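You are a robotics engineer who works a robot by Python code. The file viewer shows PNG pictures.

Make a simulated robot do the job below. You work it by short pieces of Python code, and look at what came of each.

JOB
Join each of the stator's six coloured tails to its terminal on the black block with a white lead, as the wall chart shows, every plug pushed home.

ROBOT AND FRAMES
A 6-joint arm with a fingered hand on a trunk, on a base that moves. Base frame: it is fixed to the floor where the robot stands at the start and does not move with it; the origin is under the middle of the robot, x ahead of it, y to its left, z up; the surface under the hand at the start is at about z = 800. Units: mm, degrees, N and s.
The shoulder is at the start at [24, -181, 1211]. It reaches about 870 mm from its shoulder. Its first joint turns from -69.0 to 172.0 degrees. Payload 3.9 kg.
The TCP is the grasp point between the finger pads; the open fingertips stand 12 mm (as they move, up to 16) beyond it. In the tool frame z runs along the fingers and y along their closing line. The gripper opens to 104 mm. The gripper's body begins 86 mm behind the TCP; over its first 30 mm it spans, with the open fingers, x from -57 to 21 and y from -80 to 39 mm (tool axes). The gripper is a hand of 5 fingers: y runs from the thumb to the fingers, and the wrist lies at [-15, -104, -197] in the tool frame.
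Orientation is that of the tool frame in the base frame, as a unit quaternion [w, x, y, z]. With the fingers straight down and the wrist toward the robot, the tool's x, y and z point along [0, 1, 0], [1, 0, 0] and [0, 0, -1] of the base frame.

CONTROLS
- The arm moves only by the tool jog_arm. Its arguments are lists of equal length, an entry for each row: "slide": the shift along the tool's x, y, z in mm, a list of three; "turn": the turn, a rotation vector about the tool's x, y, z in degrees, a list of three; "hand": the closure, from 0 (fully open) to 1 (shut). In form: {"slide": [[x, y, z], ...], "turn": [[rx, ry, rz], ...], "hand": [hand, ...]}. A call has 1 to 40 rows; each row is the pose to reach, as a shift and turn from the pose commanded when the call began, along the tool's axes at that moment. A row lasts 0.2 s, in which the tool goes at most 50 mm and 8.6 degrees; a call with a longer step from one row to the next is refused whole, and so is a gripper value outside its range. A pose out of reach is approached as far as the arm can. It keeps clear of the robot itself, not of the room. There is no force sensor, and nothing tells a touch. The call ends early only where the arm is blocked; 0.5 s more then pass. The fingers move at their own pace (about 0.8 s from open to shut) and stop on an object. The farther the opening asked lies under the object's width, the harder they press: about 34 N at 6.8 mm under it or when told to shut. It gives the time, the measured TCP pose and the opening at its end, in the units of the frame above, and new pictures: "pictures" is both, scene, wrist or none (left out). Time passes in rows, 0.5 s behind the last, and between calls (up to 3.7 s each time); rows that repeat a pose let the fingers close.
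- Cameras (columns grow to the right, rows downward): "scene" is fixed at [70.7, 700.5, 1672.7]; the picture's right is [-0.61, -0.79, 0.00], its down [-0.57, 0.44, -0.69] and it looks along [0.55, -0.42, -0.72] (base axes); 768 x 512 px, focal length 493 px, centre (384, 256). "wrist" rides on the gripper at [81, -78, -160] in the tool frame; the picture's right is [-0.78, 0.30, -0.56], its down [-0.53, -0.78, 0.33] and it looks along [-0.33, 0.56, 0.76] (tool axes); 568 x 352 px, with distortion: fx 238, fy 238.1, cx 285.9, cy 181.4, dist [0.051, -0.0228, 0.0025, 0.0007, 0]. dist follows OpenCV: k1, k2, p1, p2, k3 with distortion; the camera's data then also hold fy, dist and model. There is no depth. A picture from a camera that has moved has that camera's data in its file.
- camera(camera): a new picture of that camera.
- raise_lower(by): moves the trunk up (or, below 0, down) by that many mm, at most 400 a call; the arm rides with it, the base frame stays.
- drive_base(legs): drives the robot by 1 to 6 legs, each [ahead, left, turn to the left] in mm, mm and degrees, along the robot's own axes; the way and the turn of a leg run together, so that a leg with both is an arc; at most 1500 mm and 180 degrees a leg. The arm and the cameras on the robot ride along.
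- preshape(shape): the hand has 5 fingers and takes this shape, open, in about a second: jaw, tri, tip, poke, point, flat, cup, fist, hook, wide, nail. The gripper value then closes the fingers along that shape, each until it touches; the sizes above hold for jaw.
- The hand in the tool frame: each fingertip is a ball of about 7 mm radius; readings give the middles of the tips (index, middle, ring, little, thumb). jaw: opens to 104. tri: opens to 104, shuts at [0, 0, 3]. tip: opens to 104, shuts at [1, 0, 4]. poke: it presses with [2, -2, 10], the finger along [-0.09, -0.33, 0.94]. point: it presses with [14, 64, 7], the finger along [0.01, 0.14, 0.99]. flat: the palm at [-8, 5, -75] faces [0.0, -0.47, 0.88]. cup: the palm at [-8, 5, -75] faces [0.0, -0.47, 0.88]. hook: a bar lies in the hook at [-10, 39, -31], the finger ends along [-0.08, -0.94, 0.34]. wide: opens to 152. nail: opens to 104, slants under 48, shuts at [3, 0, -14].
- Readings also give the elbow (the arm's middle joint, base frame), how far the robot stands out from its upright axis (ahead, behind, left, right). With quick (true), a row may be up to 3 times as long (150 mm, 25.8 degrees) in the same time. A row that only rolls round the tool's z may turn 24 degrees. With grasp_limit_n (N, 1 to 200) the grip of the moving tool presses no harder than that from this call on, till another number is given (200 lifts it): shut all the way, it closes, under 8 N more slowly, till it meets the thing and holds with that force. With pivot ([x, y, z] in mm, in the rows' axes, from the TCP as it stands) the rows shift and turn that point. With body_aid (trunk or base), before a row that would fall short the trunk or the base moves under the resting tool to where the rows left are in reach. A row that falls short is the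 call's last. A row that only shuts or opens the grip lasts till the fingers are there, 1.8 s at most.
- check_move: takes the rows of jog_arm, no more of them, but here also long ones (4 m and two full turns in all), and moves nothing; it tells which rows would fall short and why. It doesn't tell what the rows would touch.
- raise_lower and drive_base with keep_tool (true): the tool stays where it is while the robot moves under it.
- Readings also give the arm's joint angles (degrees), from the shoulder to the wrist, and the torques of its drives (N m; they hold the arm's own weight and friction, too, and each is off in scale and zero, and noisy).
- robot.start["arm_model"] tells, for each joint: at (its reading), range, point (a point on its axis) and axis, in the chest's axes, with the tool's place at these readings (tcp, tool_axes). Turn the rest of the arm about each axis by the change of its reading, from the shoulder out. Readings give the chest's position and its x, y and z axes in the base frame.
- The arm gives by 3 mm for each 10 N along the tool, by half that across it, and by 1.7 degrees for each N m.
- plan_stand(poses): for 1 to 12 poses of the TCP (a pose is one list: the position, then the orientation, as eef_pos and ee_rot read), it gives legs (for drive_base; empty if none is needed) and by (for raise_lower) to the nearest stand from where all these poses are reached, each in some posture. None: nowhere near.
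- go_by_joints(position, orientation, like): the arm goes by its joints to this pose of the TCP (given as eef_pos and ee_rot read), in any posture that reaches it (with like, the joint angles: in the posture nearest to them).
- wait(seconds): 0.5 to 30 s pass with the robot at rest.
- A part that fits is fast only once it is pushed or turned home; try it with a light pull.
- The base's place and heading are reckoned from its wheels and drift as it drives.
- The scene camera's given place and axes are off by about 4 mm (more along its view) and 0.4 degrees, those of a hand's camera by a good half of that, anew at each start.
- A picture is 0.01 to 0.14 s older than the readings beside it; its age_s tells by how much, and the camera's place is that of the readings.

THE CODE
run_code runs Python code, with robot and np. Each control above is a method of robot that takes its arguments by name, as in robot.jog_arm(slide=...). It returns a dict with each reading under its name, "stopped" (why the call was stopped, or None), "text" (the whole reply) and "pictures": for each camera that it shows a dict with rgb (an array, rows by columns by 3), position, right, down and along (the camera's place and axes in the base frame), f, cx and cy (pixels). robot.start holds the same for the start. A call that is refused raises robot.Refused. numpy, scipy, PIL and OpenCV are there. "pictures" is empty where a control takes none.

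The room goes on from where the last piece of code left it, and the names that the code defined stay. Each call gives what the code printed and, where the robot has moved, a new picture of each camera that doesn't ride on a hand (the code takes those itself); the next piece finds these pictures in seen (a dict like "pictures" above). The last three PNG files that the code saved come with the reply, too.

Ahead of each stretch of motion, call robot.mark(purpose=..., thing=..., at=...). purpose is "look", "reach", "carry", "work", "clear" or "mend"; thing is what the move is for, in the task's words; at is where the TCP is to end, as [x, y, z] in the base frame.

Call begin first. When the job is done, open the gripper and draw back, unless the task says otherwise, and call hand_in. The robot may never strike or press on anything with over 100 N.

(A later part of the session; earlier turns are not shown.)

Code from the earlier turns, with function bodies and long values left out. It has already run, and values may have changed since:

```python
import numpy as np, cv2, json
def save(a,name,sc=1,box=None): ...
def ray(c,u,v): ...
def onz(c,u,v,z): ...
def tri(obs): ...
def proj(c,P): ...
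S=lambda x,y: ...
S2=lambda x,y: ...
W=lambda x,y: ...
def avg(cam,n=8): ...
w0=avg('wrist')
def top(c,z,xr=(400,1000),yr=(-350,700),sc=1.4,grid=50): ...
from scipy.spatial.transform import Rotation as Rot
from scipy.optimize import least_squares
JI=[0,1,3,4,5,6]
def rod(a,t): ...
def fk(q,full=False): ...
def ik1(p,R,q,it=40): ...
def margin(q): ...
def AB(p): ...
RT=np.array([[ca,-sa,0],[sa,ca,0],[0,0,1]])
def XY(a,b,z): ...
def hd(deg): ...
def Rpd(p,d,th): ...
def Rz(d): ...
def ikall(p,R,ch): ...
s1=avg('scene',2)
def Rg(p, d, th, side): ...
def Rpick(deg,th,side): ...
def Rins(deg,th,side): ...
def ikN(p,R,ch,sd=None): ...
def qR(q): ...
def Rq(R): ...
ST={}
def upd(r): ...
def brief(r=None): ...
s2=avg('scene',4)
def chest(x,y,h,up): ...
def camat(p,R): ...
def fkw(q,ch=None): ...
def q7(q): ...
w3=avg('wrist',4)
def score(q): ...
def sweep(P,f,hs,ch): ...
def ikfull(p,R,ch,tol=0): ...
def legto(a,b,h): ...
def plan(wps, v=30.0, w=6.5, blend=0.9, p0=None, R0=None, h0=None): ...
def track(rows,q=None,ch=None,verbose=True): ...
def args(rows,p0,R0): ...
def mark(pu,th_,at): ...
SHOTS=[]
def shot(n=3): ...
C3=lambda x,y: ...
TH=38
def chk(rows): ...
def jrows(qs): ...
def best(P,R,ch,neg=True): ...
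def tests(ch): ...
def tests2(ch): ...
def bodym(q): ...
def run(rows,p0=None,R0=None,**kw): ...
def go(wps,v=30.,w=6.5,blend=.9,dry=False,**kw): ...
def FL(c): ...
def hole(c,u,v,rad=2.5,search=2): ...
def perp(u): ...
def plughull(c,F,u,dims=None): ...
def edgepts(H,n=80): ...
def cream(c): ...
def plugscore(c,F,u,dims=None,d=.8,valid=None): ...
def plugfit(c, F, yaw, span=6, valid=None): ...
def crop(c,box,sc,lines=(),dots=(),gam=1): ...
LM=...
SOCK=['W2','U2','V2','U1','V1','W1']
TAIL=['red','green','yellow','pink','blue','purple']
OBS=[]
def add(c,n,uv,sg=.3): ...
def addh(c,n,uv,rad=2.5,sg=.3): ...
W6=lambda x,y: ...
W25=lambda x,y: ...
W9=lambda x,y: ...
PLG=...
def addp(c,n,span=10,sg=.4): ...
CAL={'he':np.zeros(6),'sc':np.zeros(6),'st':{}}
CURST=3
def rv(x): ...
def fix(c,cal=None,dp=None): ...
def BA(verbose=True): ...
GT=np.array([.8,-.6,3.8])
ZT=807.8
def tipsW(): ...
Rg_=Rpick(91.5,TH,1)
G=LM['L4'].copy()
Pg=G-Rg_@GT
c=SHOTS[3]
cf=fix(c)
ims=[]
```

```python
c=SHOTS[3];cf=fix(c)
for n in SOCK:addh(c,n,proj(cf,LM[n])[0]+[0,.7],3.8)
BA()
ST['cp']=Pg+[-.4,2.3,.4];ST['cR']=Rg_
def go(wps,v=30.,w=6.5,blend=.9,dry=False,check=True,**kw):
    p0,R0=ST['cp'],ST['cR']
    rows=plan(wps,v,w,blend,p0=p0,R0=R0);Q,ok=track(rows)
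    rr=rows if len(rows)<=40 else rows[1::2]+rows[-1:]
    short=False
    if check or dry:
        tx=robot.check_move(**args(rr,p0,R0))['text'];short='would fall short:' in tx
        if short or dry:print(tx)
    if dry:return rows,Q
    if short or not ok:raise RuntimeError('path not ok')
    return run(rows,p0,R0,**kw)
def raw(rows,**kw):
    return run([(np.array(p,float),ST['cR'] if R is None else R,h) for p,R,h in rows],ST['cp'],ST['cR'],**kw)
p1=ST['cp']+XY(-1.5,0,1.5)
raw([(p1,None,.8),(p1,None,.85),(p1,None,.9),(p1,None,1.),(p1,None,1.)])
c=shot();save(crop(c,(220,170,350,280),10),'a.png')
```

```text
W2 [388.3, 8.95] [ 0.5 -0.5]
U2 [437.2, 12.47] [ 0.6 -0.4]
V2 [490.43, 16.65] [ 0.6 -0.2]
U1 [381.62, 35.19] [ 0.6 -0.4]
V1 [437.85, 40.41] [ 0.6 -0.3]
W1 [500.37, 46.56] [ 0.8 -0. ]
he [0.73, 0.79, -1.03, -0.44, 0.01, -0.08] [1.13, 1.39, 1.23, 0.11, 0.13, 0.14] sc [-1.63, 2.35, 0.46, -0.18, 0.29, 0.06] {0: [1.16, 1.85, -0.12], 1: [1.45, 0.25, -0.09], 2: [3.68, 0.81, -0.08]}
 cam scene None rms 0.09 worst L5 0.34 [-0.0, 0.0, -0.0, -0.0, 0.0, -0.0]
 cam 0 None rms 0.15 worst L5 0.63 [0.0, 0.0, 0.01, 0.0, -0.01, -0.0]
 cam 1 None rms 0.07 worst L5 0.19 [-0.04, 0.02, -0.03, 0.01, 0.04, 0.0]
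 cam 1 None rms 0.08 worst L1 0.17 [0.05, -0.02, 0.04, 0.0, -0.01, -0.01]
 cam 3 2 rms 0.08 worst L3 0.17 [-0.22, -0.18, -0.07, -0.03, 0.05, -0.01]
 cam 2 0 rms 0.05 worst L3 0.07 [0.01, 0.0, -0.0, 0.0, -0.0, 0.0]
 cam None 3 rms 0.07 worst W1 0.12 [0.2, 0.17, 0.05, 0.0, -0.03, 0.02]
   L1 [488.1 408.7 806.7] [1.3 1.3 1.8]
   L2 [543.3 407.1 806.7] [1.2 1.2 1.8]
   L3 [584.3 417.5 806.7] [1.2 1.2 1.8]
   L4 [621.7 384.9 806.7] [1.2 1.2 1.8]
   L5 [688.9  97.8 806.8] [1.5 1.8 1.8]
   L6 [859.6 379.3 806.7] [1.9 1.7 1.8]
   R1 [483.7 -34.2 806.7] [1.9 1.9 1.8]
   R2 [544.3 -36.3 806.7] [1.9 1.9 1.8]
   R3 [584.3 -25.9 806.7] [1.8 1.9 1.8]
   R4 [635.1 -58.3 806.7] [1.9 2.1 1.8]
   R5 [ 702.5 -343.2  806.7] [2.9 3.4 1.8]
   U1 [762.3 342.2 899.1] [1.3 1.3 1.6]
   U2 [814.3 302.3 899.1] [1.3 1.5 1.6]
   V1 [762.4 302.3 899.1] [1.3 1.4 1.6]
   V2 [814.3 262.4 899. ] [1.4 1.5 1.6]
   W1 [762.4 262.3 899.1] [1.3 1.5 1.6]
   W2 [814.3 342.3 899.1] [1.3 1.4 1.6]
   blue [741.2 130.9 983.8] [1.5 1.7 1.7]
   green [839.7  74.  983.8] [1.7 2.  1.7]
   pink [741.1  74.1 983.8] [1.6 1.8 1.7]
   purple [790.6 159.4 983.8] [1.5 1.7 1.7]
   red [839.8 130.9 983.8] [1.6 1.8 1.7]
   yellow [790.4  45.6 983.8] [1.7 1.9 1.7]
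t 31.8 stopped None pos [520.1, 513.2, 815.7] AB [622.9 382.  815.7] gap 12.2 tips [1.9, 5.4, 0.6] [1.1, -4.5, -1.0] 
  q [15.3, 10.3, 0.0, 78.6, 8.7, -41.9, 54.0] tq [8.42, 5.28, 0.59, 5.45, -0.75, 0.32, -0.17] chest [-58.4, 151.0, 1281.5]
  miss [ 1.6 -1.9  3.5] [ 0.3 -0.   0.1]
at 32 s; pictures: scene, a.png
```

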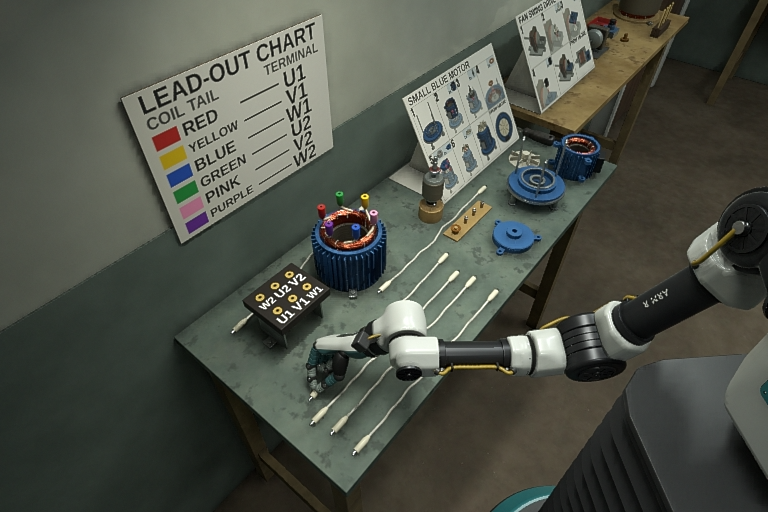

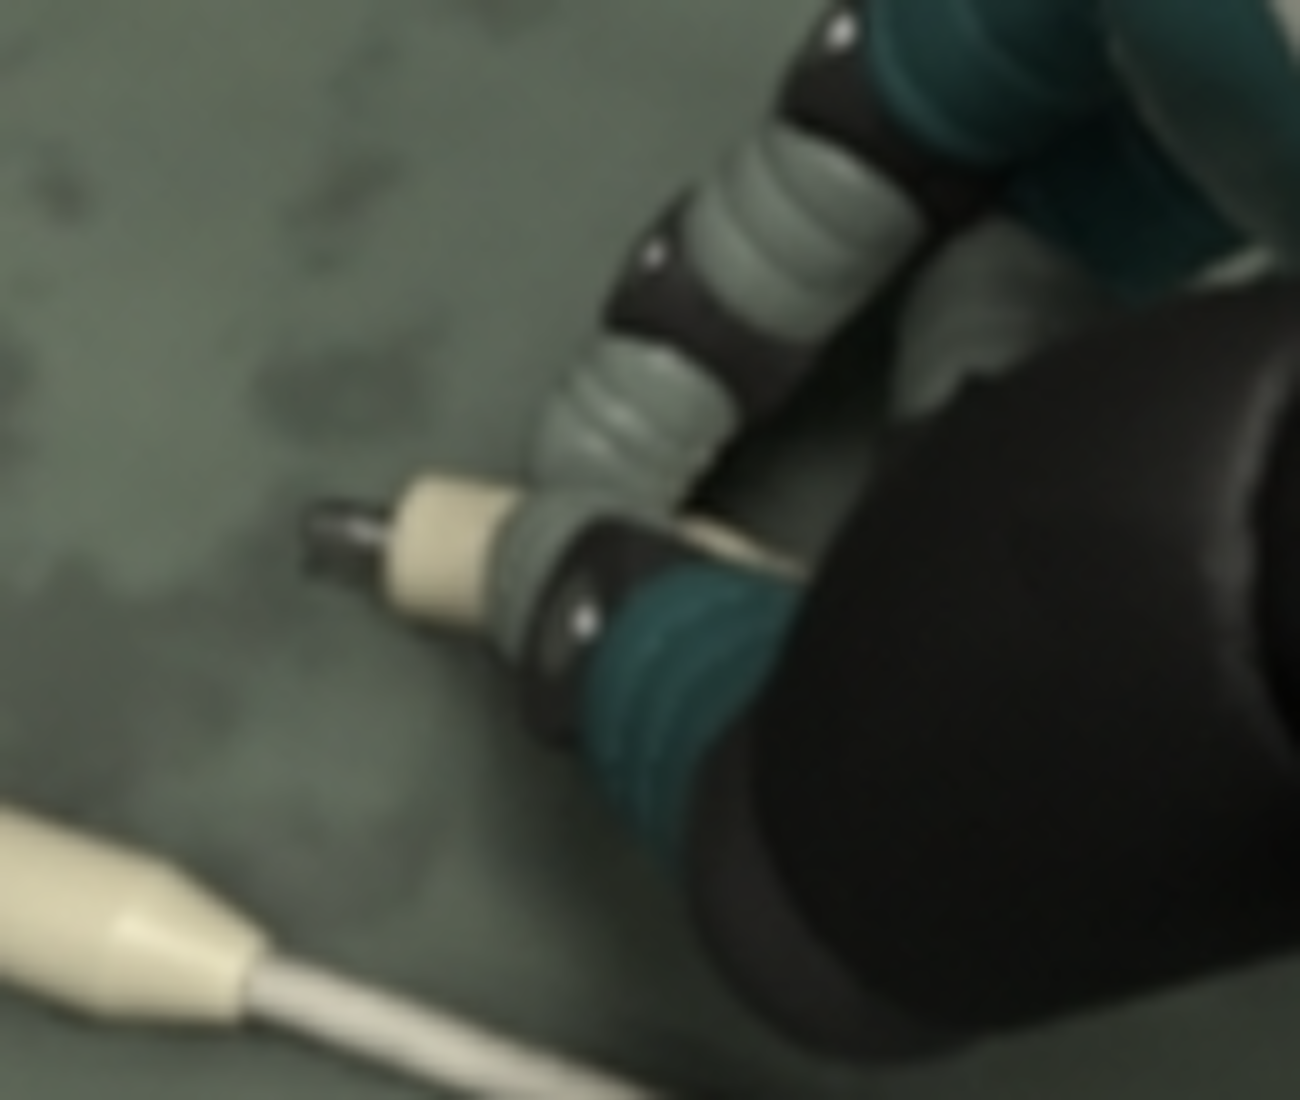

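```python
print(ST['r']['text'])
s3=avg('scene',6);sf=fix(s3)
save(crop(s3,(290,340,360,420),14,[plughull(sf,LM['L4']+16*hd(91.5),hd(91.5))],proj(sf,tipsW()),.7),'a.png')
c=SHOTS[-1];cf=fix(c)
save(crop(c,(230,170,330,270),12,[plughull(cf,LM['L4']+16*hd(91.5),hd(91.5))],proj(cf,tipsW()),.7),'b.png')
```

```text
time: 31.8
eef_pos: [520.1, 513.2, 815.7]
ee_rot: [-0.259, 0.577, 0.748, 0.201]
finger_gap: 12.2
shape: tip
fingertips: [[1.9, 5.4, 0.6], [-8.1, -3.4, -57.2], [-25.6, -6.0, -63.5], [-36.9, -5.4, -69.1], [1.1, -4.5, -1.0]]
joint angles: [15.3, 10.3, 0.0, 78.6, 8.7, -41.9, 54.0]
joint torques: [8.42, 5.28, 0.59, 5.45, -0.75, 0.32, -0.17]
elbow: [223.5, 149.4, 971.7]
joints allow a turn about the tool's z of: [110.0, -90.0]
trunk travel left (down, up): [-382.0, 75.0]
robot x, y, heading: [-49.4, 173.8, 56.9]
stands out: [617.0, 294.0, 284.0, 382.0]
chest position: [-58.4, 151.0, 1281.5]
chest axes: [[0.543, 0.8396, -0.0158], [-0.8396, 0.5431, 0.0022], [0.0105, 0.012, 0.9999]]
at 32 s; pictures: a.png, b.png
```

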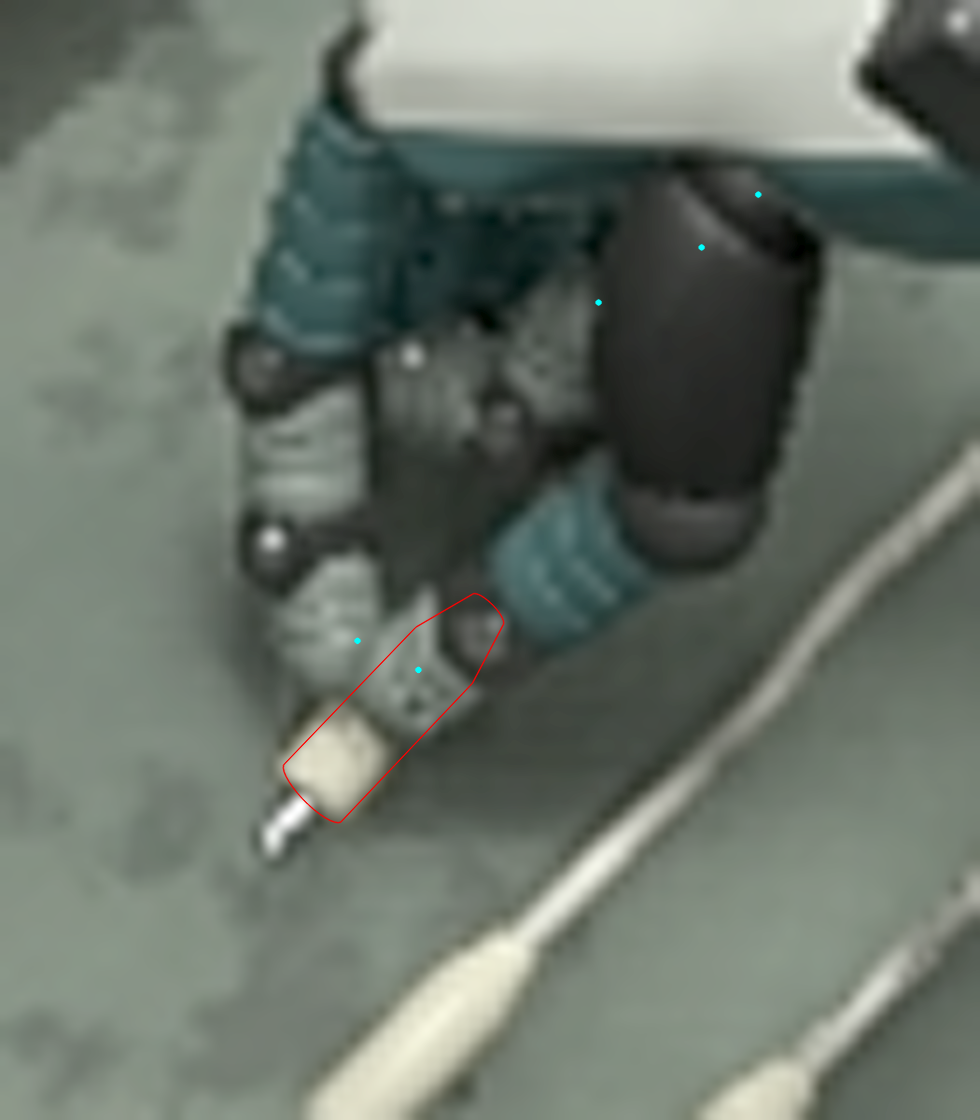

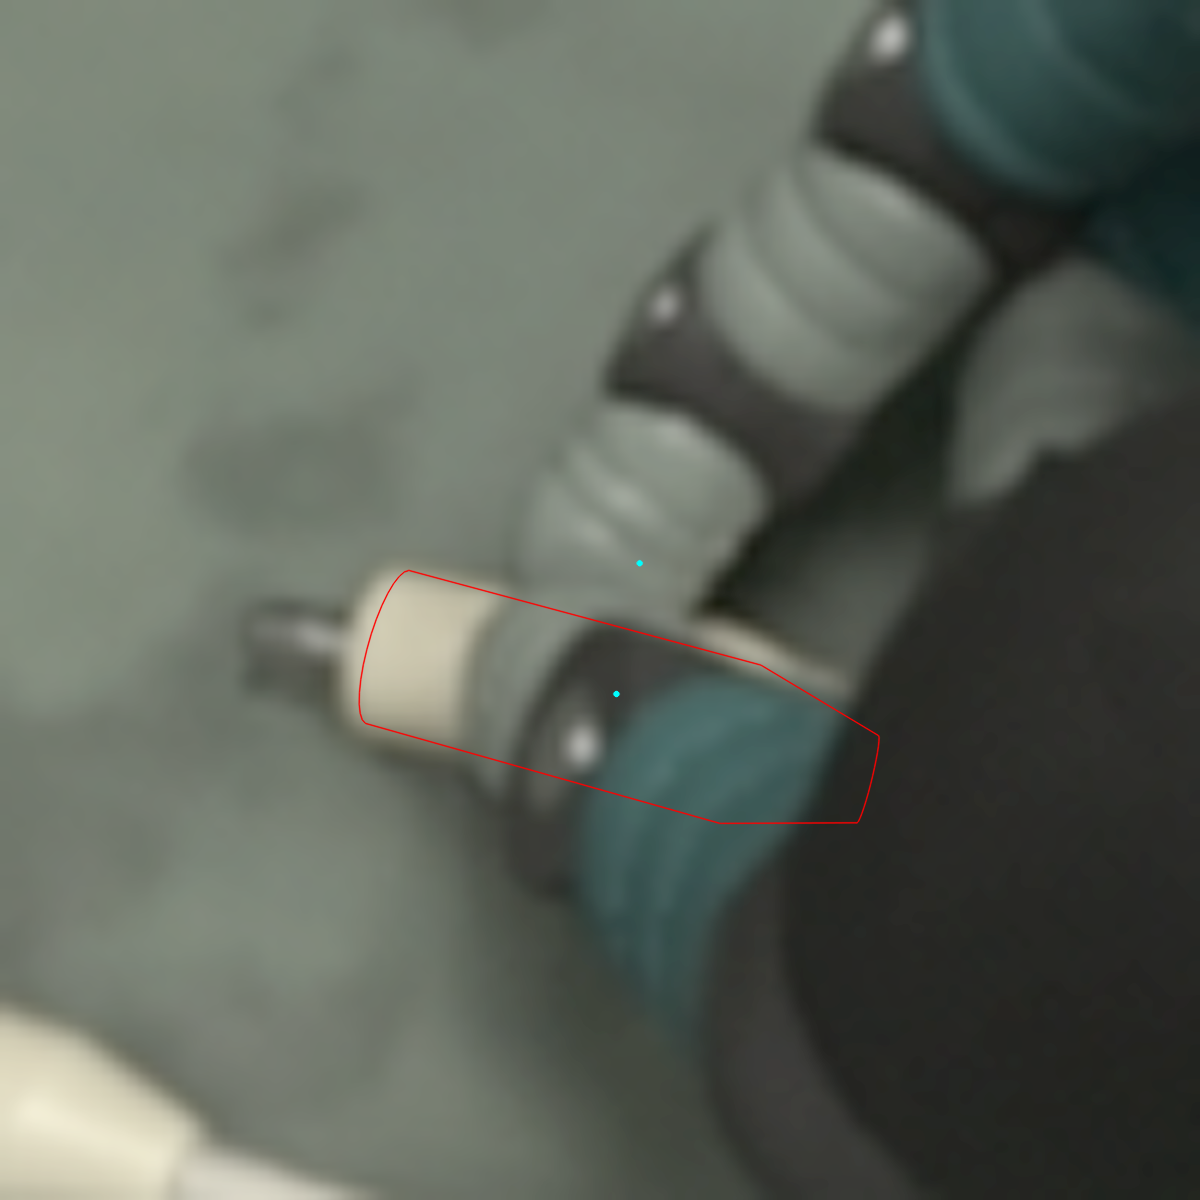

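```python
mark('carry','white lead plug to terminal U2',XY(814,302,920))
p1=ST['cp'].copy()
raw([(p1+[0,0,z],None,1.) for z in(4,11,19,27,32)])
c=shot();s3=avg('scene',4);sf=fix(s3);cf=fix(c)
save(crop(s3,(290,330,360,410),12,[],proj(sf,tipsW()),.7),'a.png')
save(crop(c,(230,170,330,290),10,[],proj(cf,tipsW()),.7),'b.png')
```

```text
t 33.3 stopped None pos [519.1, 513.1, 845.8] AB [621.9 382.1 845.8] gap 0.1 tips [2.0, 4.5, 3.6] [-3.2, -3.2, 2.6] 
  q [15.2, 10.9, 0.0, 84.3, 8.5, -47.8, 55.1] tq [10.72, 5.74, 0.76, 7.06, -0.67, 1.11, -0.11] chest [-58.0, 151.1, 1281.5]
  miss [ 0.6 -2.   1.6] [-0.1  0.1  0.2]
at 33 s; pictures: scene, a.png, b.png
```

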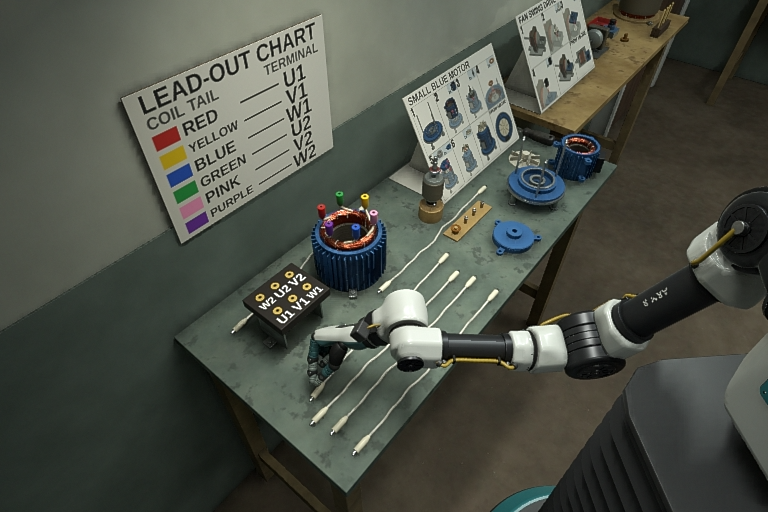

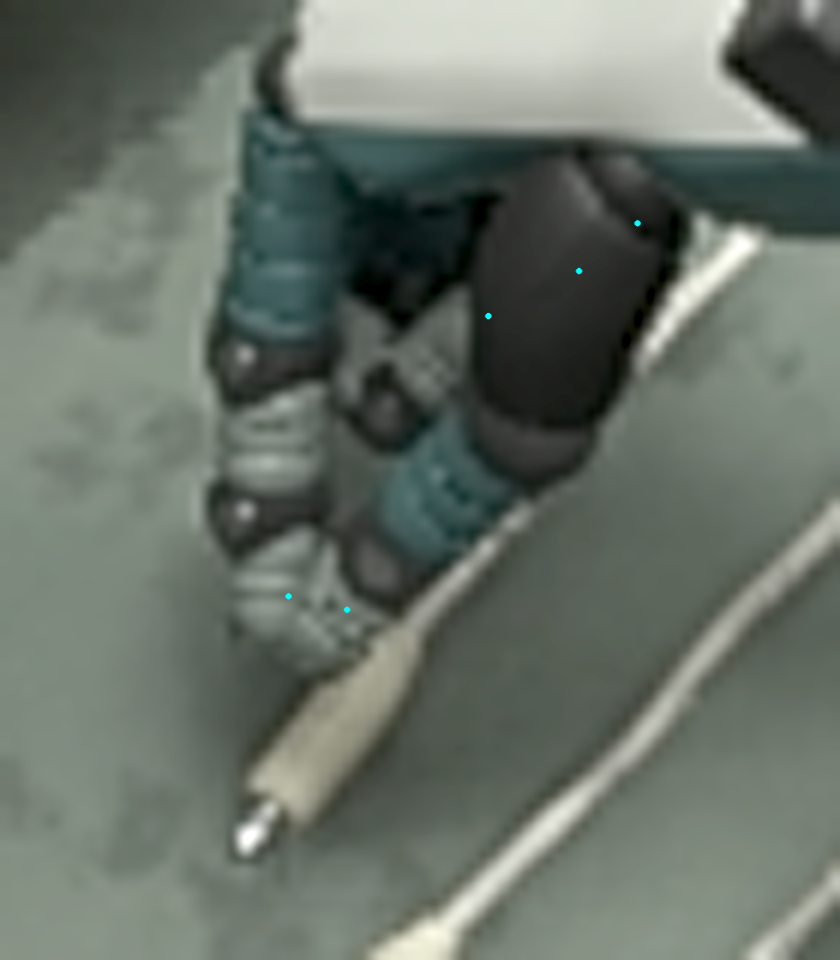

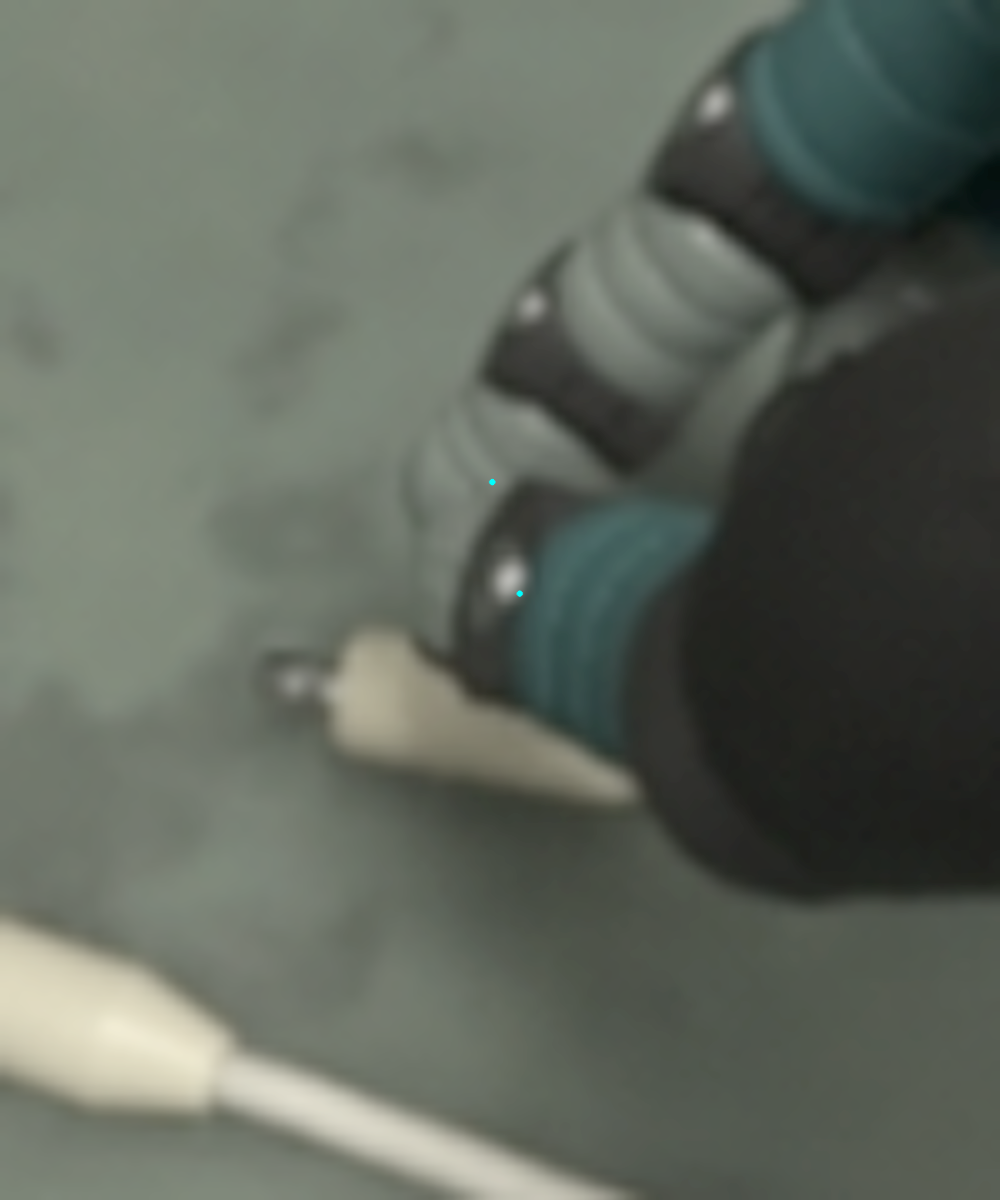

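```python
save(np.hstack([crop(w3,(230,265,290,325),10,gam=.6),crop(w0,(230,265,290,325),10,gam=.6)]),'a.png')
save(np.hstack([crop(w3,(280,140,330,190),12,gam=.6),crop(SHOTS[3],(265,180,315,230),12,gam=.6)]),'b.png')
save(np.hstack([crop(s1,(440,50,520,120),9,gam=.7),crop(s2,(285,50,330,120),9,gam=.7)]),'c.png')
```

```text
at 33 s; pictures: a.png, b.png, c.png
```

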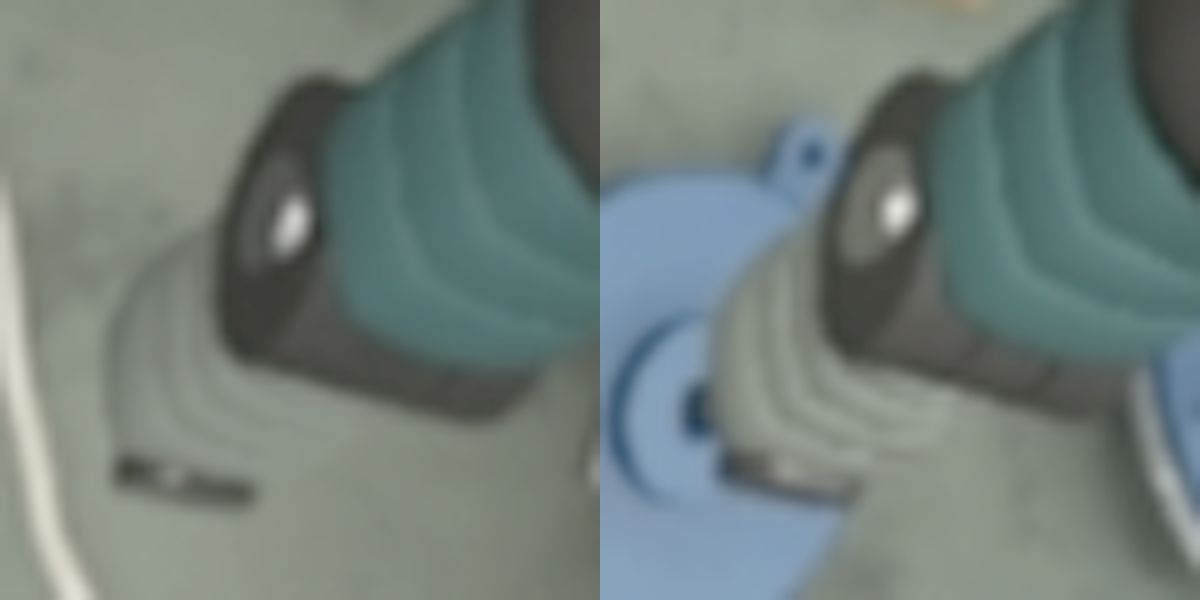

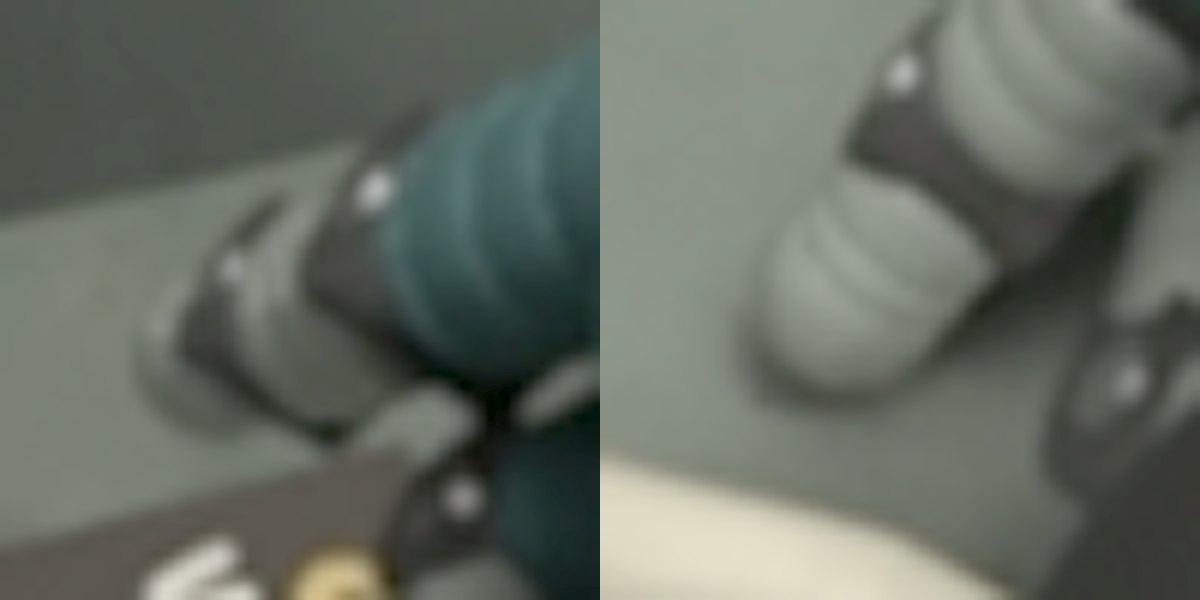

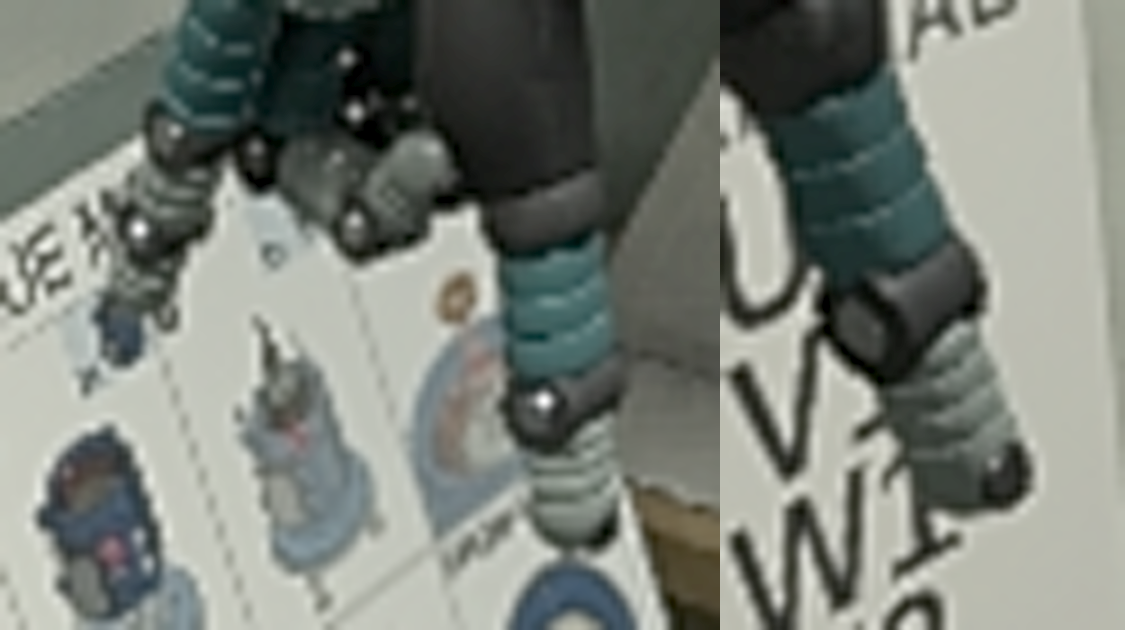

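```python
mark('mend','left plug of the white lead nearest the block',XY(622,385,812))
r=upd(robot.preshape(shape='nail'));brief()
p1=ST['cp'].copy()
raw([(p1,None,h) for h in(.4,.79,.79)])
print(ST['r']['fingertips'])
c=shot();s3=avg('scene',4);sf=fix(s3);cf=fix(c)
save(crop(s3,(290,330,360,410),12,[],proj(sf,tipsW()),.7),'a.png')
save(crop(c,(230,160,340,290),10,[],proj(cf,tipsW()),.7),'b.png')
```

```text
t 34.2 stopped None pos [519.1, 513.0, 845.7] AB [621.9 382.  845.7] gap 95.8 tips [0.2, 54.9, 3.9] [-1.0, -52.4, 4.5] 
  q [15.2, 10.9, 0.0, 84.3, 8.5, -47.8, 55.0] tq [10.78, 5.47, 0.73, 6.99, -0.73, 1.05, -0.06] chest [-58.0, 151.1, 1281.5]
t 36.7 stopped None pos [519.1, 513.1, 845.6] AB [621.9 382.1 845.6] gap 20.4 tips [2.9, 18.2, -12.9] [3.8, -18.1, -15.2] 
  q [15.2, 10.9, 0.0, 84.3, 8.5, -47.8, 55.0] tq [10.89, 5.27, 0.45, 7.28, -0.76, 1.07, -0.13] chest [-58.0, 151.1, 1281.5]
  miss [ 0.6 -2.   1.4] [-0.1  0.1  0.2]
[[2.9, 18.2, -12.9], [-9.4, -4.6, -46.6], [-25.1, -6.4, -54.4], [-36.2, -7.9, -60.8], [3.8, -18.1, -15.2]]
at 37 s; pictures: scene, a.png, b.png
```

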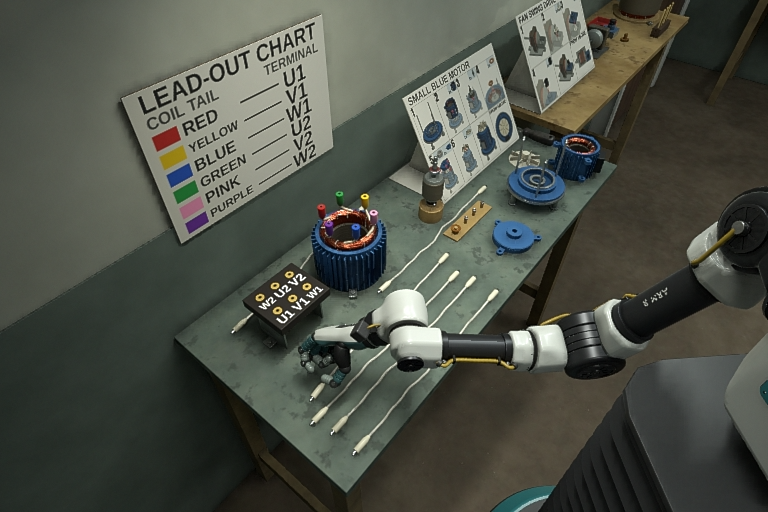

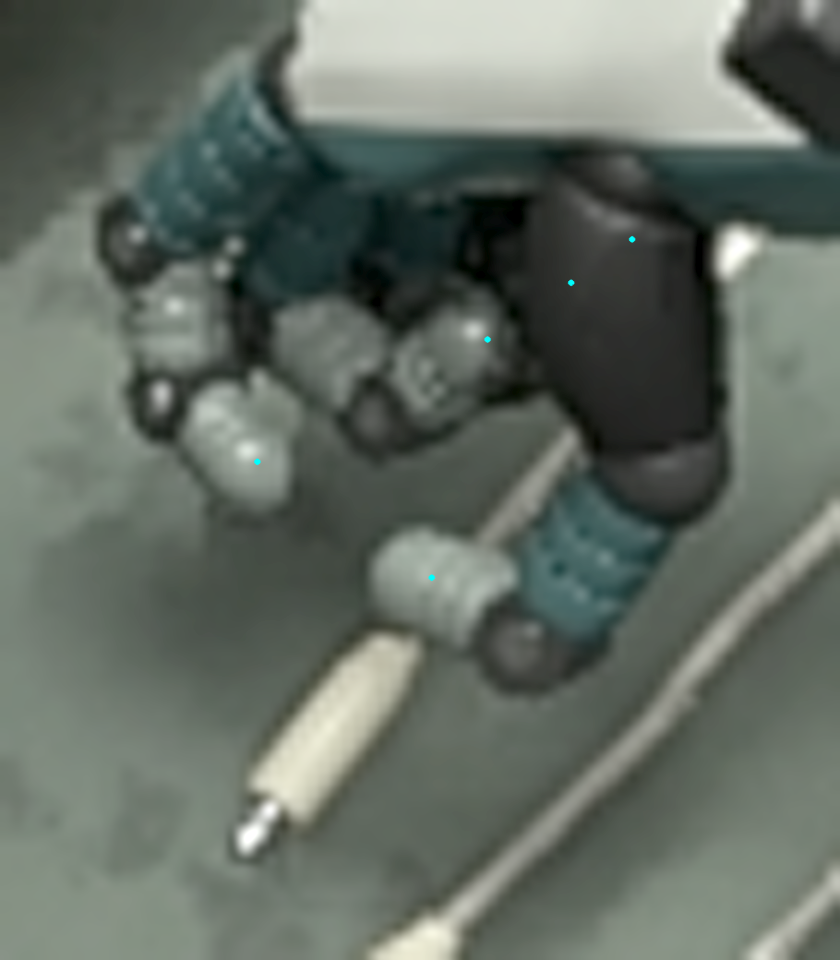

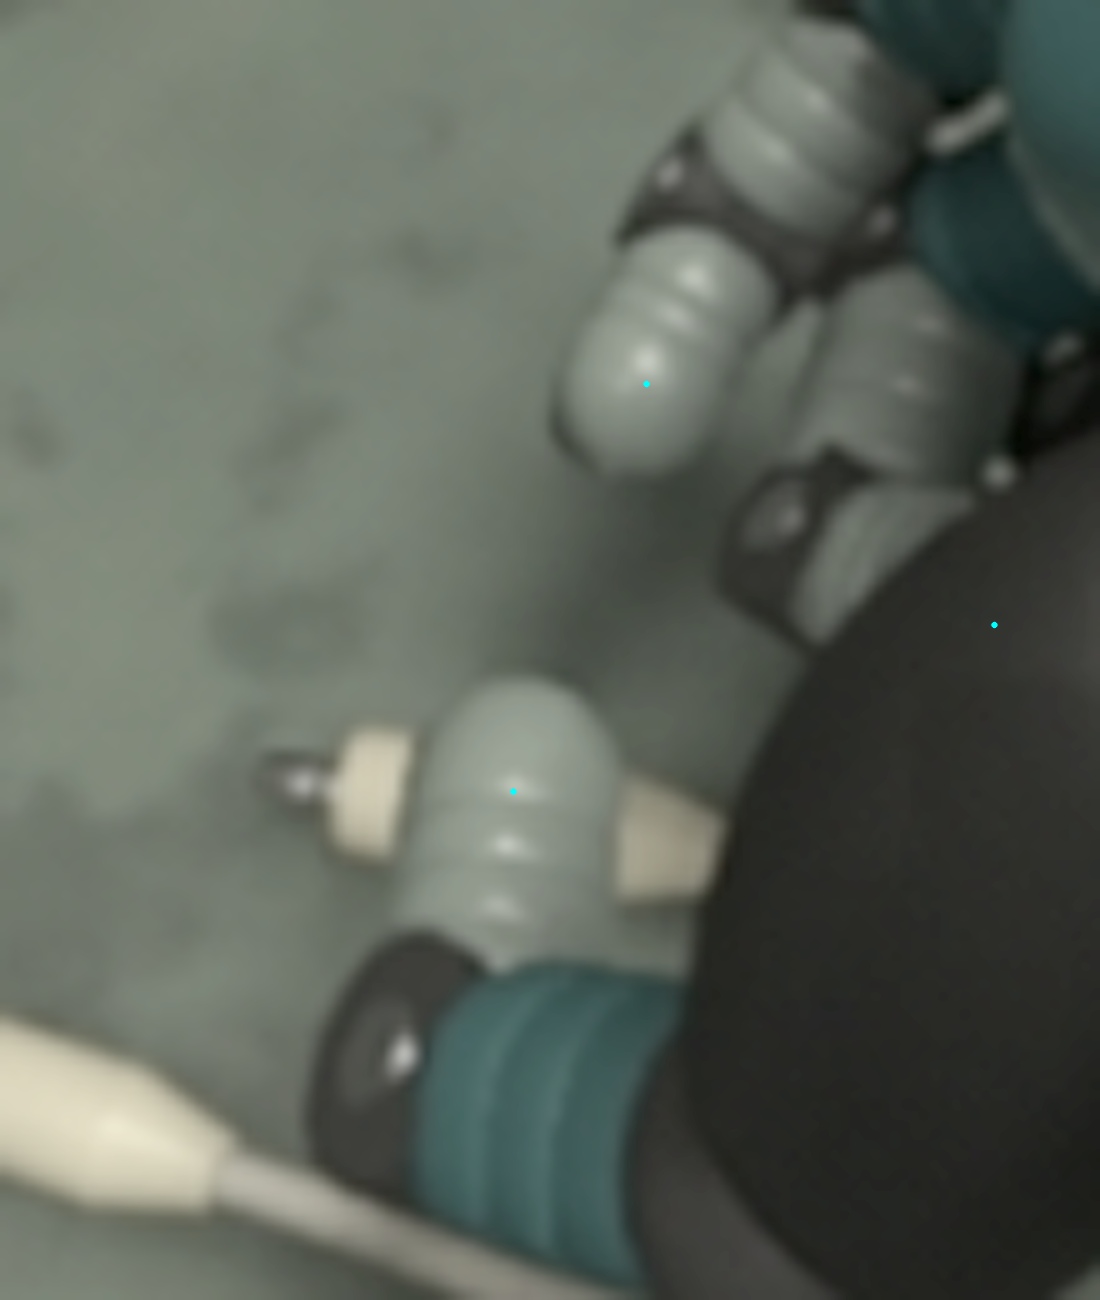

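```python
ZP=806.6
F,yaw,sc=plugfit(sf,LM['L4']+16*hd(90),88,span=4);print(AB(F),yaw,sc)
F2,yaw2,sc=plugfit(cf,F,yaw,span=2);print(AB(F2),yaw2,sc)
ST['cp']=ST['cp']+np.array([.6,-2.,1.4])
GN=np.array([3.3,0,-14.])
TH=22
yw=(yaw+yaw2)/2;G=(F+F2)/2-16*hd(yw);G[2]=809.8
Rg_=Rpick(yw,TH,1);Pg=G-Rg_@GN;print(AB(G))
go([(Pg+[0,0,14],Rg_,.79,14),(Pg,None,None,5)])
print([AB(t) for t in tipsW()])
c=shot();cf=fix(c)
save(crop(c,(230,160,340,290),10,[plughull(cf,F,hd(yw))],proj(cf,tipsW()),.7),'b.png')
```

```text
[620.  400.9 806.7] 97.0861437791236 92.95529
[619.4 400.4 806.7] 97.35921356606006 28.67297
[621.7 384.8 809.8]
rows 9 err 0 maxstep 3.6 margin [ 81.5  29.3  60.4 155.8  62.7 117.1] min|q6| 48.0 minq4 71.0 end [ 21.8   6.3  70.8  -1.4 -50.2  44.6]
t 38.7 stopped None pos [516.6, 518.3, 795.1] AB [620.6 387.7 795.1] gap 20.8 tips [2.9, 18.2, -12.9] [3.3, -19.4, -14.8] 
  q [21.5, 6.3, 0.0, 71.6, -1.5, -50.7, 44.5] tq [12.5, 3.88, 0.62, 6.63, -0.9, 0.78, 0.02] chest [-58.1, 151.4, 1281.5]
  miss [-1.   0.6 -0.5] [-0.2  0.1  0. ]
[array([639. , 387.9, 808.1]), array([619.5, 361.3, 834.9]), array([619.9, 343.8, 836.3]), array([620. , 331. , 838.1]), array([601.7, 382.9, 810.1])]
at 39 s; pictures: scene, b.png
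```

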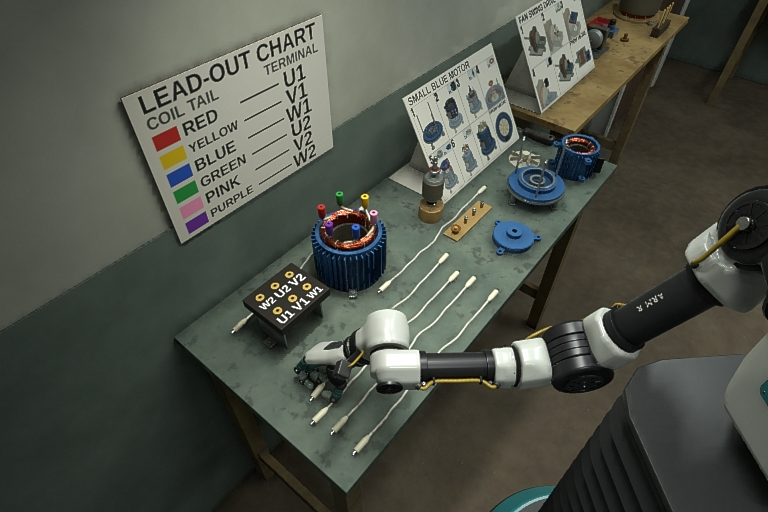

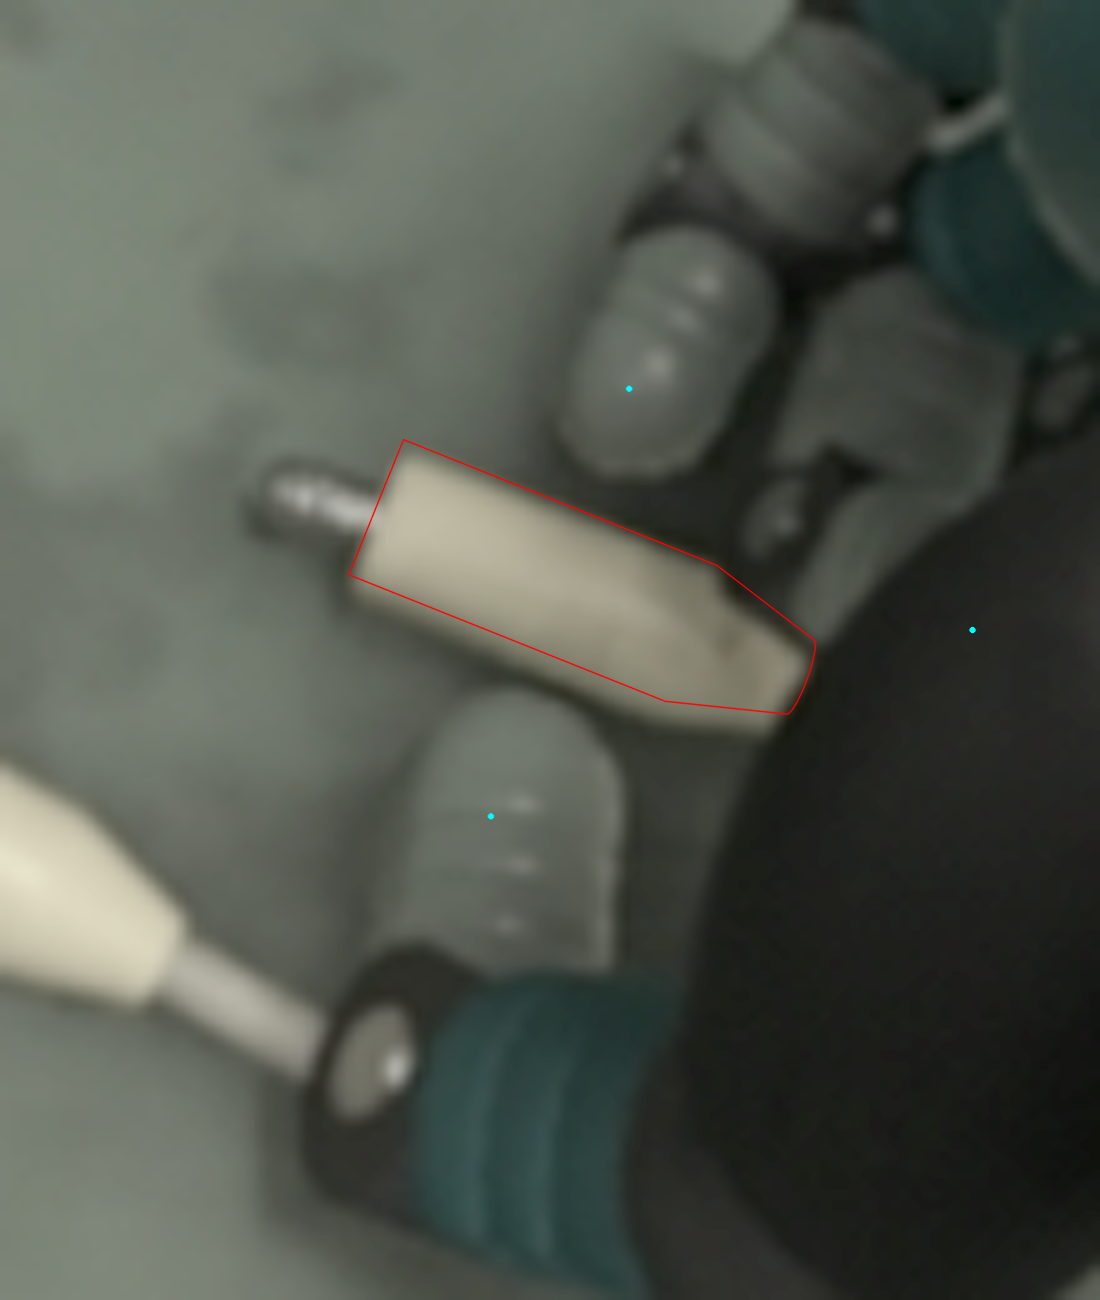

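```python
def force(t0,t1=None):
    # rough force on the tool from the change of the drive torques
    t1=np.array(ST['r']['joint torques'])[JI] if t1 is None else t1
    p,R,pts,axs=fk(ST['q'],True);J=np.cross(axs,p-pts)/1000;Wt=np.array([1/.2,1/.2,1/.15,1/.05,1/.05,1/.05])
    return RT.T@ST['ch'][1]@np.linalg.lstsq(-J*Wt[:,None],(t1-t0)*Wt,rcond=None)[0]
def tq(): return np.array(ST['r']['joint torques'])[JI]
t0_=tq();p1=ST['cp']+XY(0,0,-3.)
raw([(p1,None,.79)]);print(force(t0_))
```

```text
t 39.2 stopped None pos [517.2, 518.9, 793.8] AB [621.3 388.2 793.8] gap 20.8 tips [2.9, 18.2, -12.9] [3.3, -19.4, -14.8] 
  q [21.6, 6.3, 0.0, 71.3, -1.6, -50.4, 44.6] tq [11.03, 3.76, 0.61, 5.49, -0.54, 0.77, -0.2] chest [-58.3, 151.1, 1281.5]
  miss [-0.4  1.2  1.2] [-0.2 -0.1 -0. ]
[-2.2 -2.1  4.5]
at 39 s; pictures: scene
```

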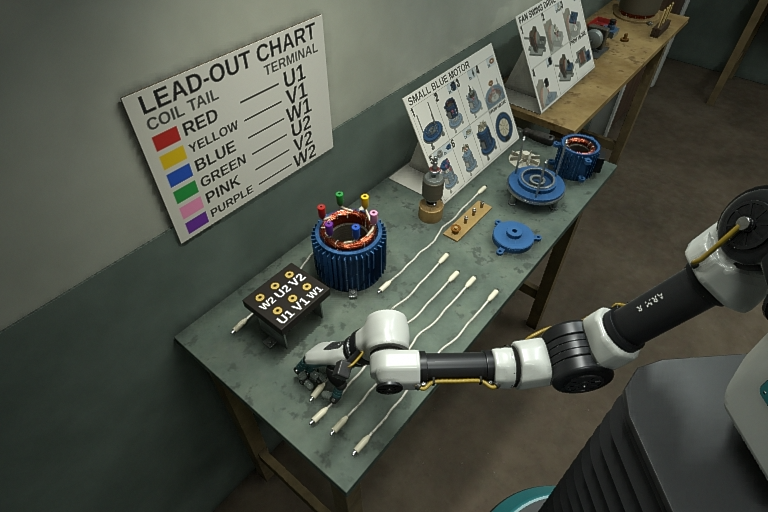

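```python
p1=ST['cp'].copy()
raw([(p1,None,1.)],grasp_limit_n=5)
c=shot();cf=fix(c);im1=crop(c,(240,170,330,270),8,[],proj(cf,tipsW()),.7)
raw([(p1+[0,0,z],None,1.) for z in(5,13,21,29,36)])
c=shot();cf=fix(c);im2=crop(c,(240,170,330,270),8,[],proj(cf,tipsW()),.7)
save(np.hstack([im1,im2]),'b.png')
s3=avg('scene',4);sf=fix(s3)
save(crop(s3,(290,330,360,410),12,[],proj(sf,tipsW()),.7),'a.png')
```

```text
t 40.2 stopped None pos [517.4, 519.1, 793.4] AB [621.6 388.3 793.4] gap 9.1 tips [3.7, 8.5, -13.7] [3.1, -16.0, -15.5] 
  q [21.6, 6.3, 0.0, 71.1, -1.5, -50.3, 44.6] tq [10.91, 3.55, 0.77, 5.91, -0.8, 0.72, -0.15] chest [-58.2, 151.3, 1281.5]
  miss [-0.2  1.4  0.8] [-0.2 -0.1 -0. ]
t 41.8 stopped None pos [517.4, 517.9, 827.9] AB [621.3 387.2 827.9] gap 5.8 tips [3.2, 8.4, -12.2] [3.1, -13.0, -15.5] 
  q [21.4, 6.7, 0.0, 77.8, -1.0, -56.9, 44.3] tq [12.18, 4.11, 0.72, 7.13, -0.8, 0.89, -0.1] chest [-58.1, 151.4, 1281.5]
  miss [-0.2  0.2 -0.7] [-0.2 -0.1 -0. ]
at 42 s; pictures: scene, b.png, a.png
```

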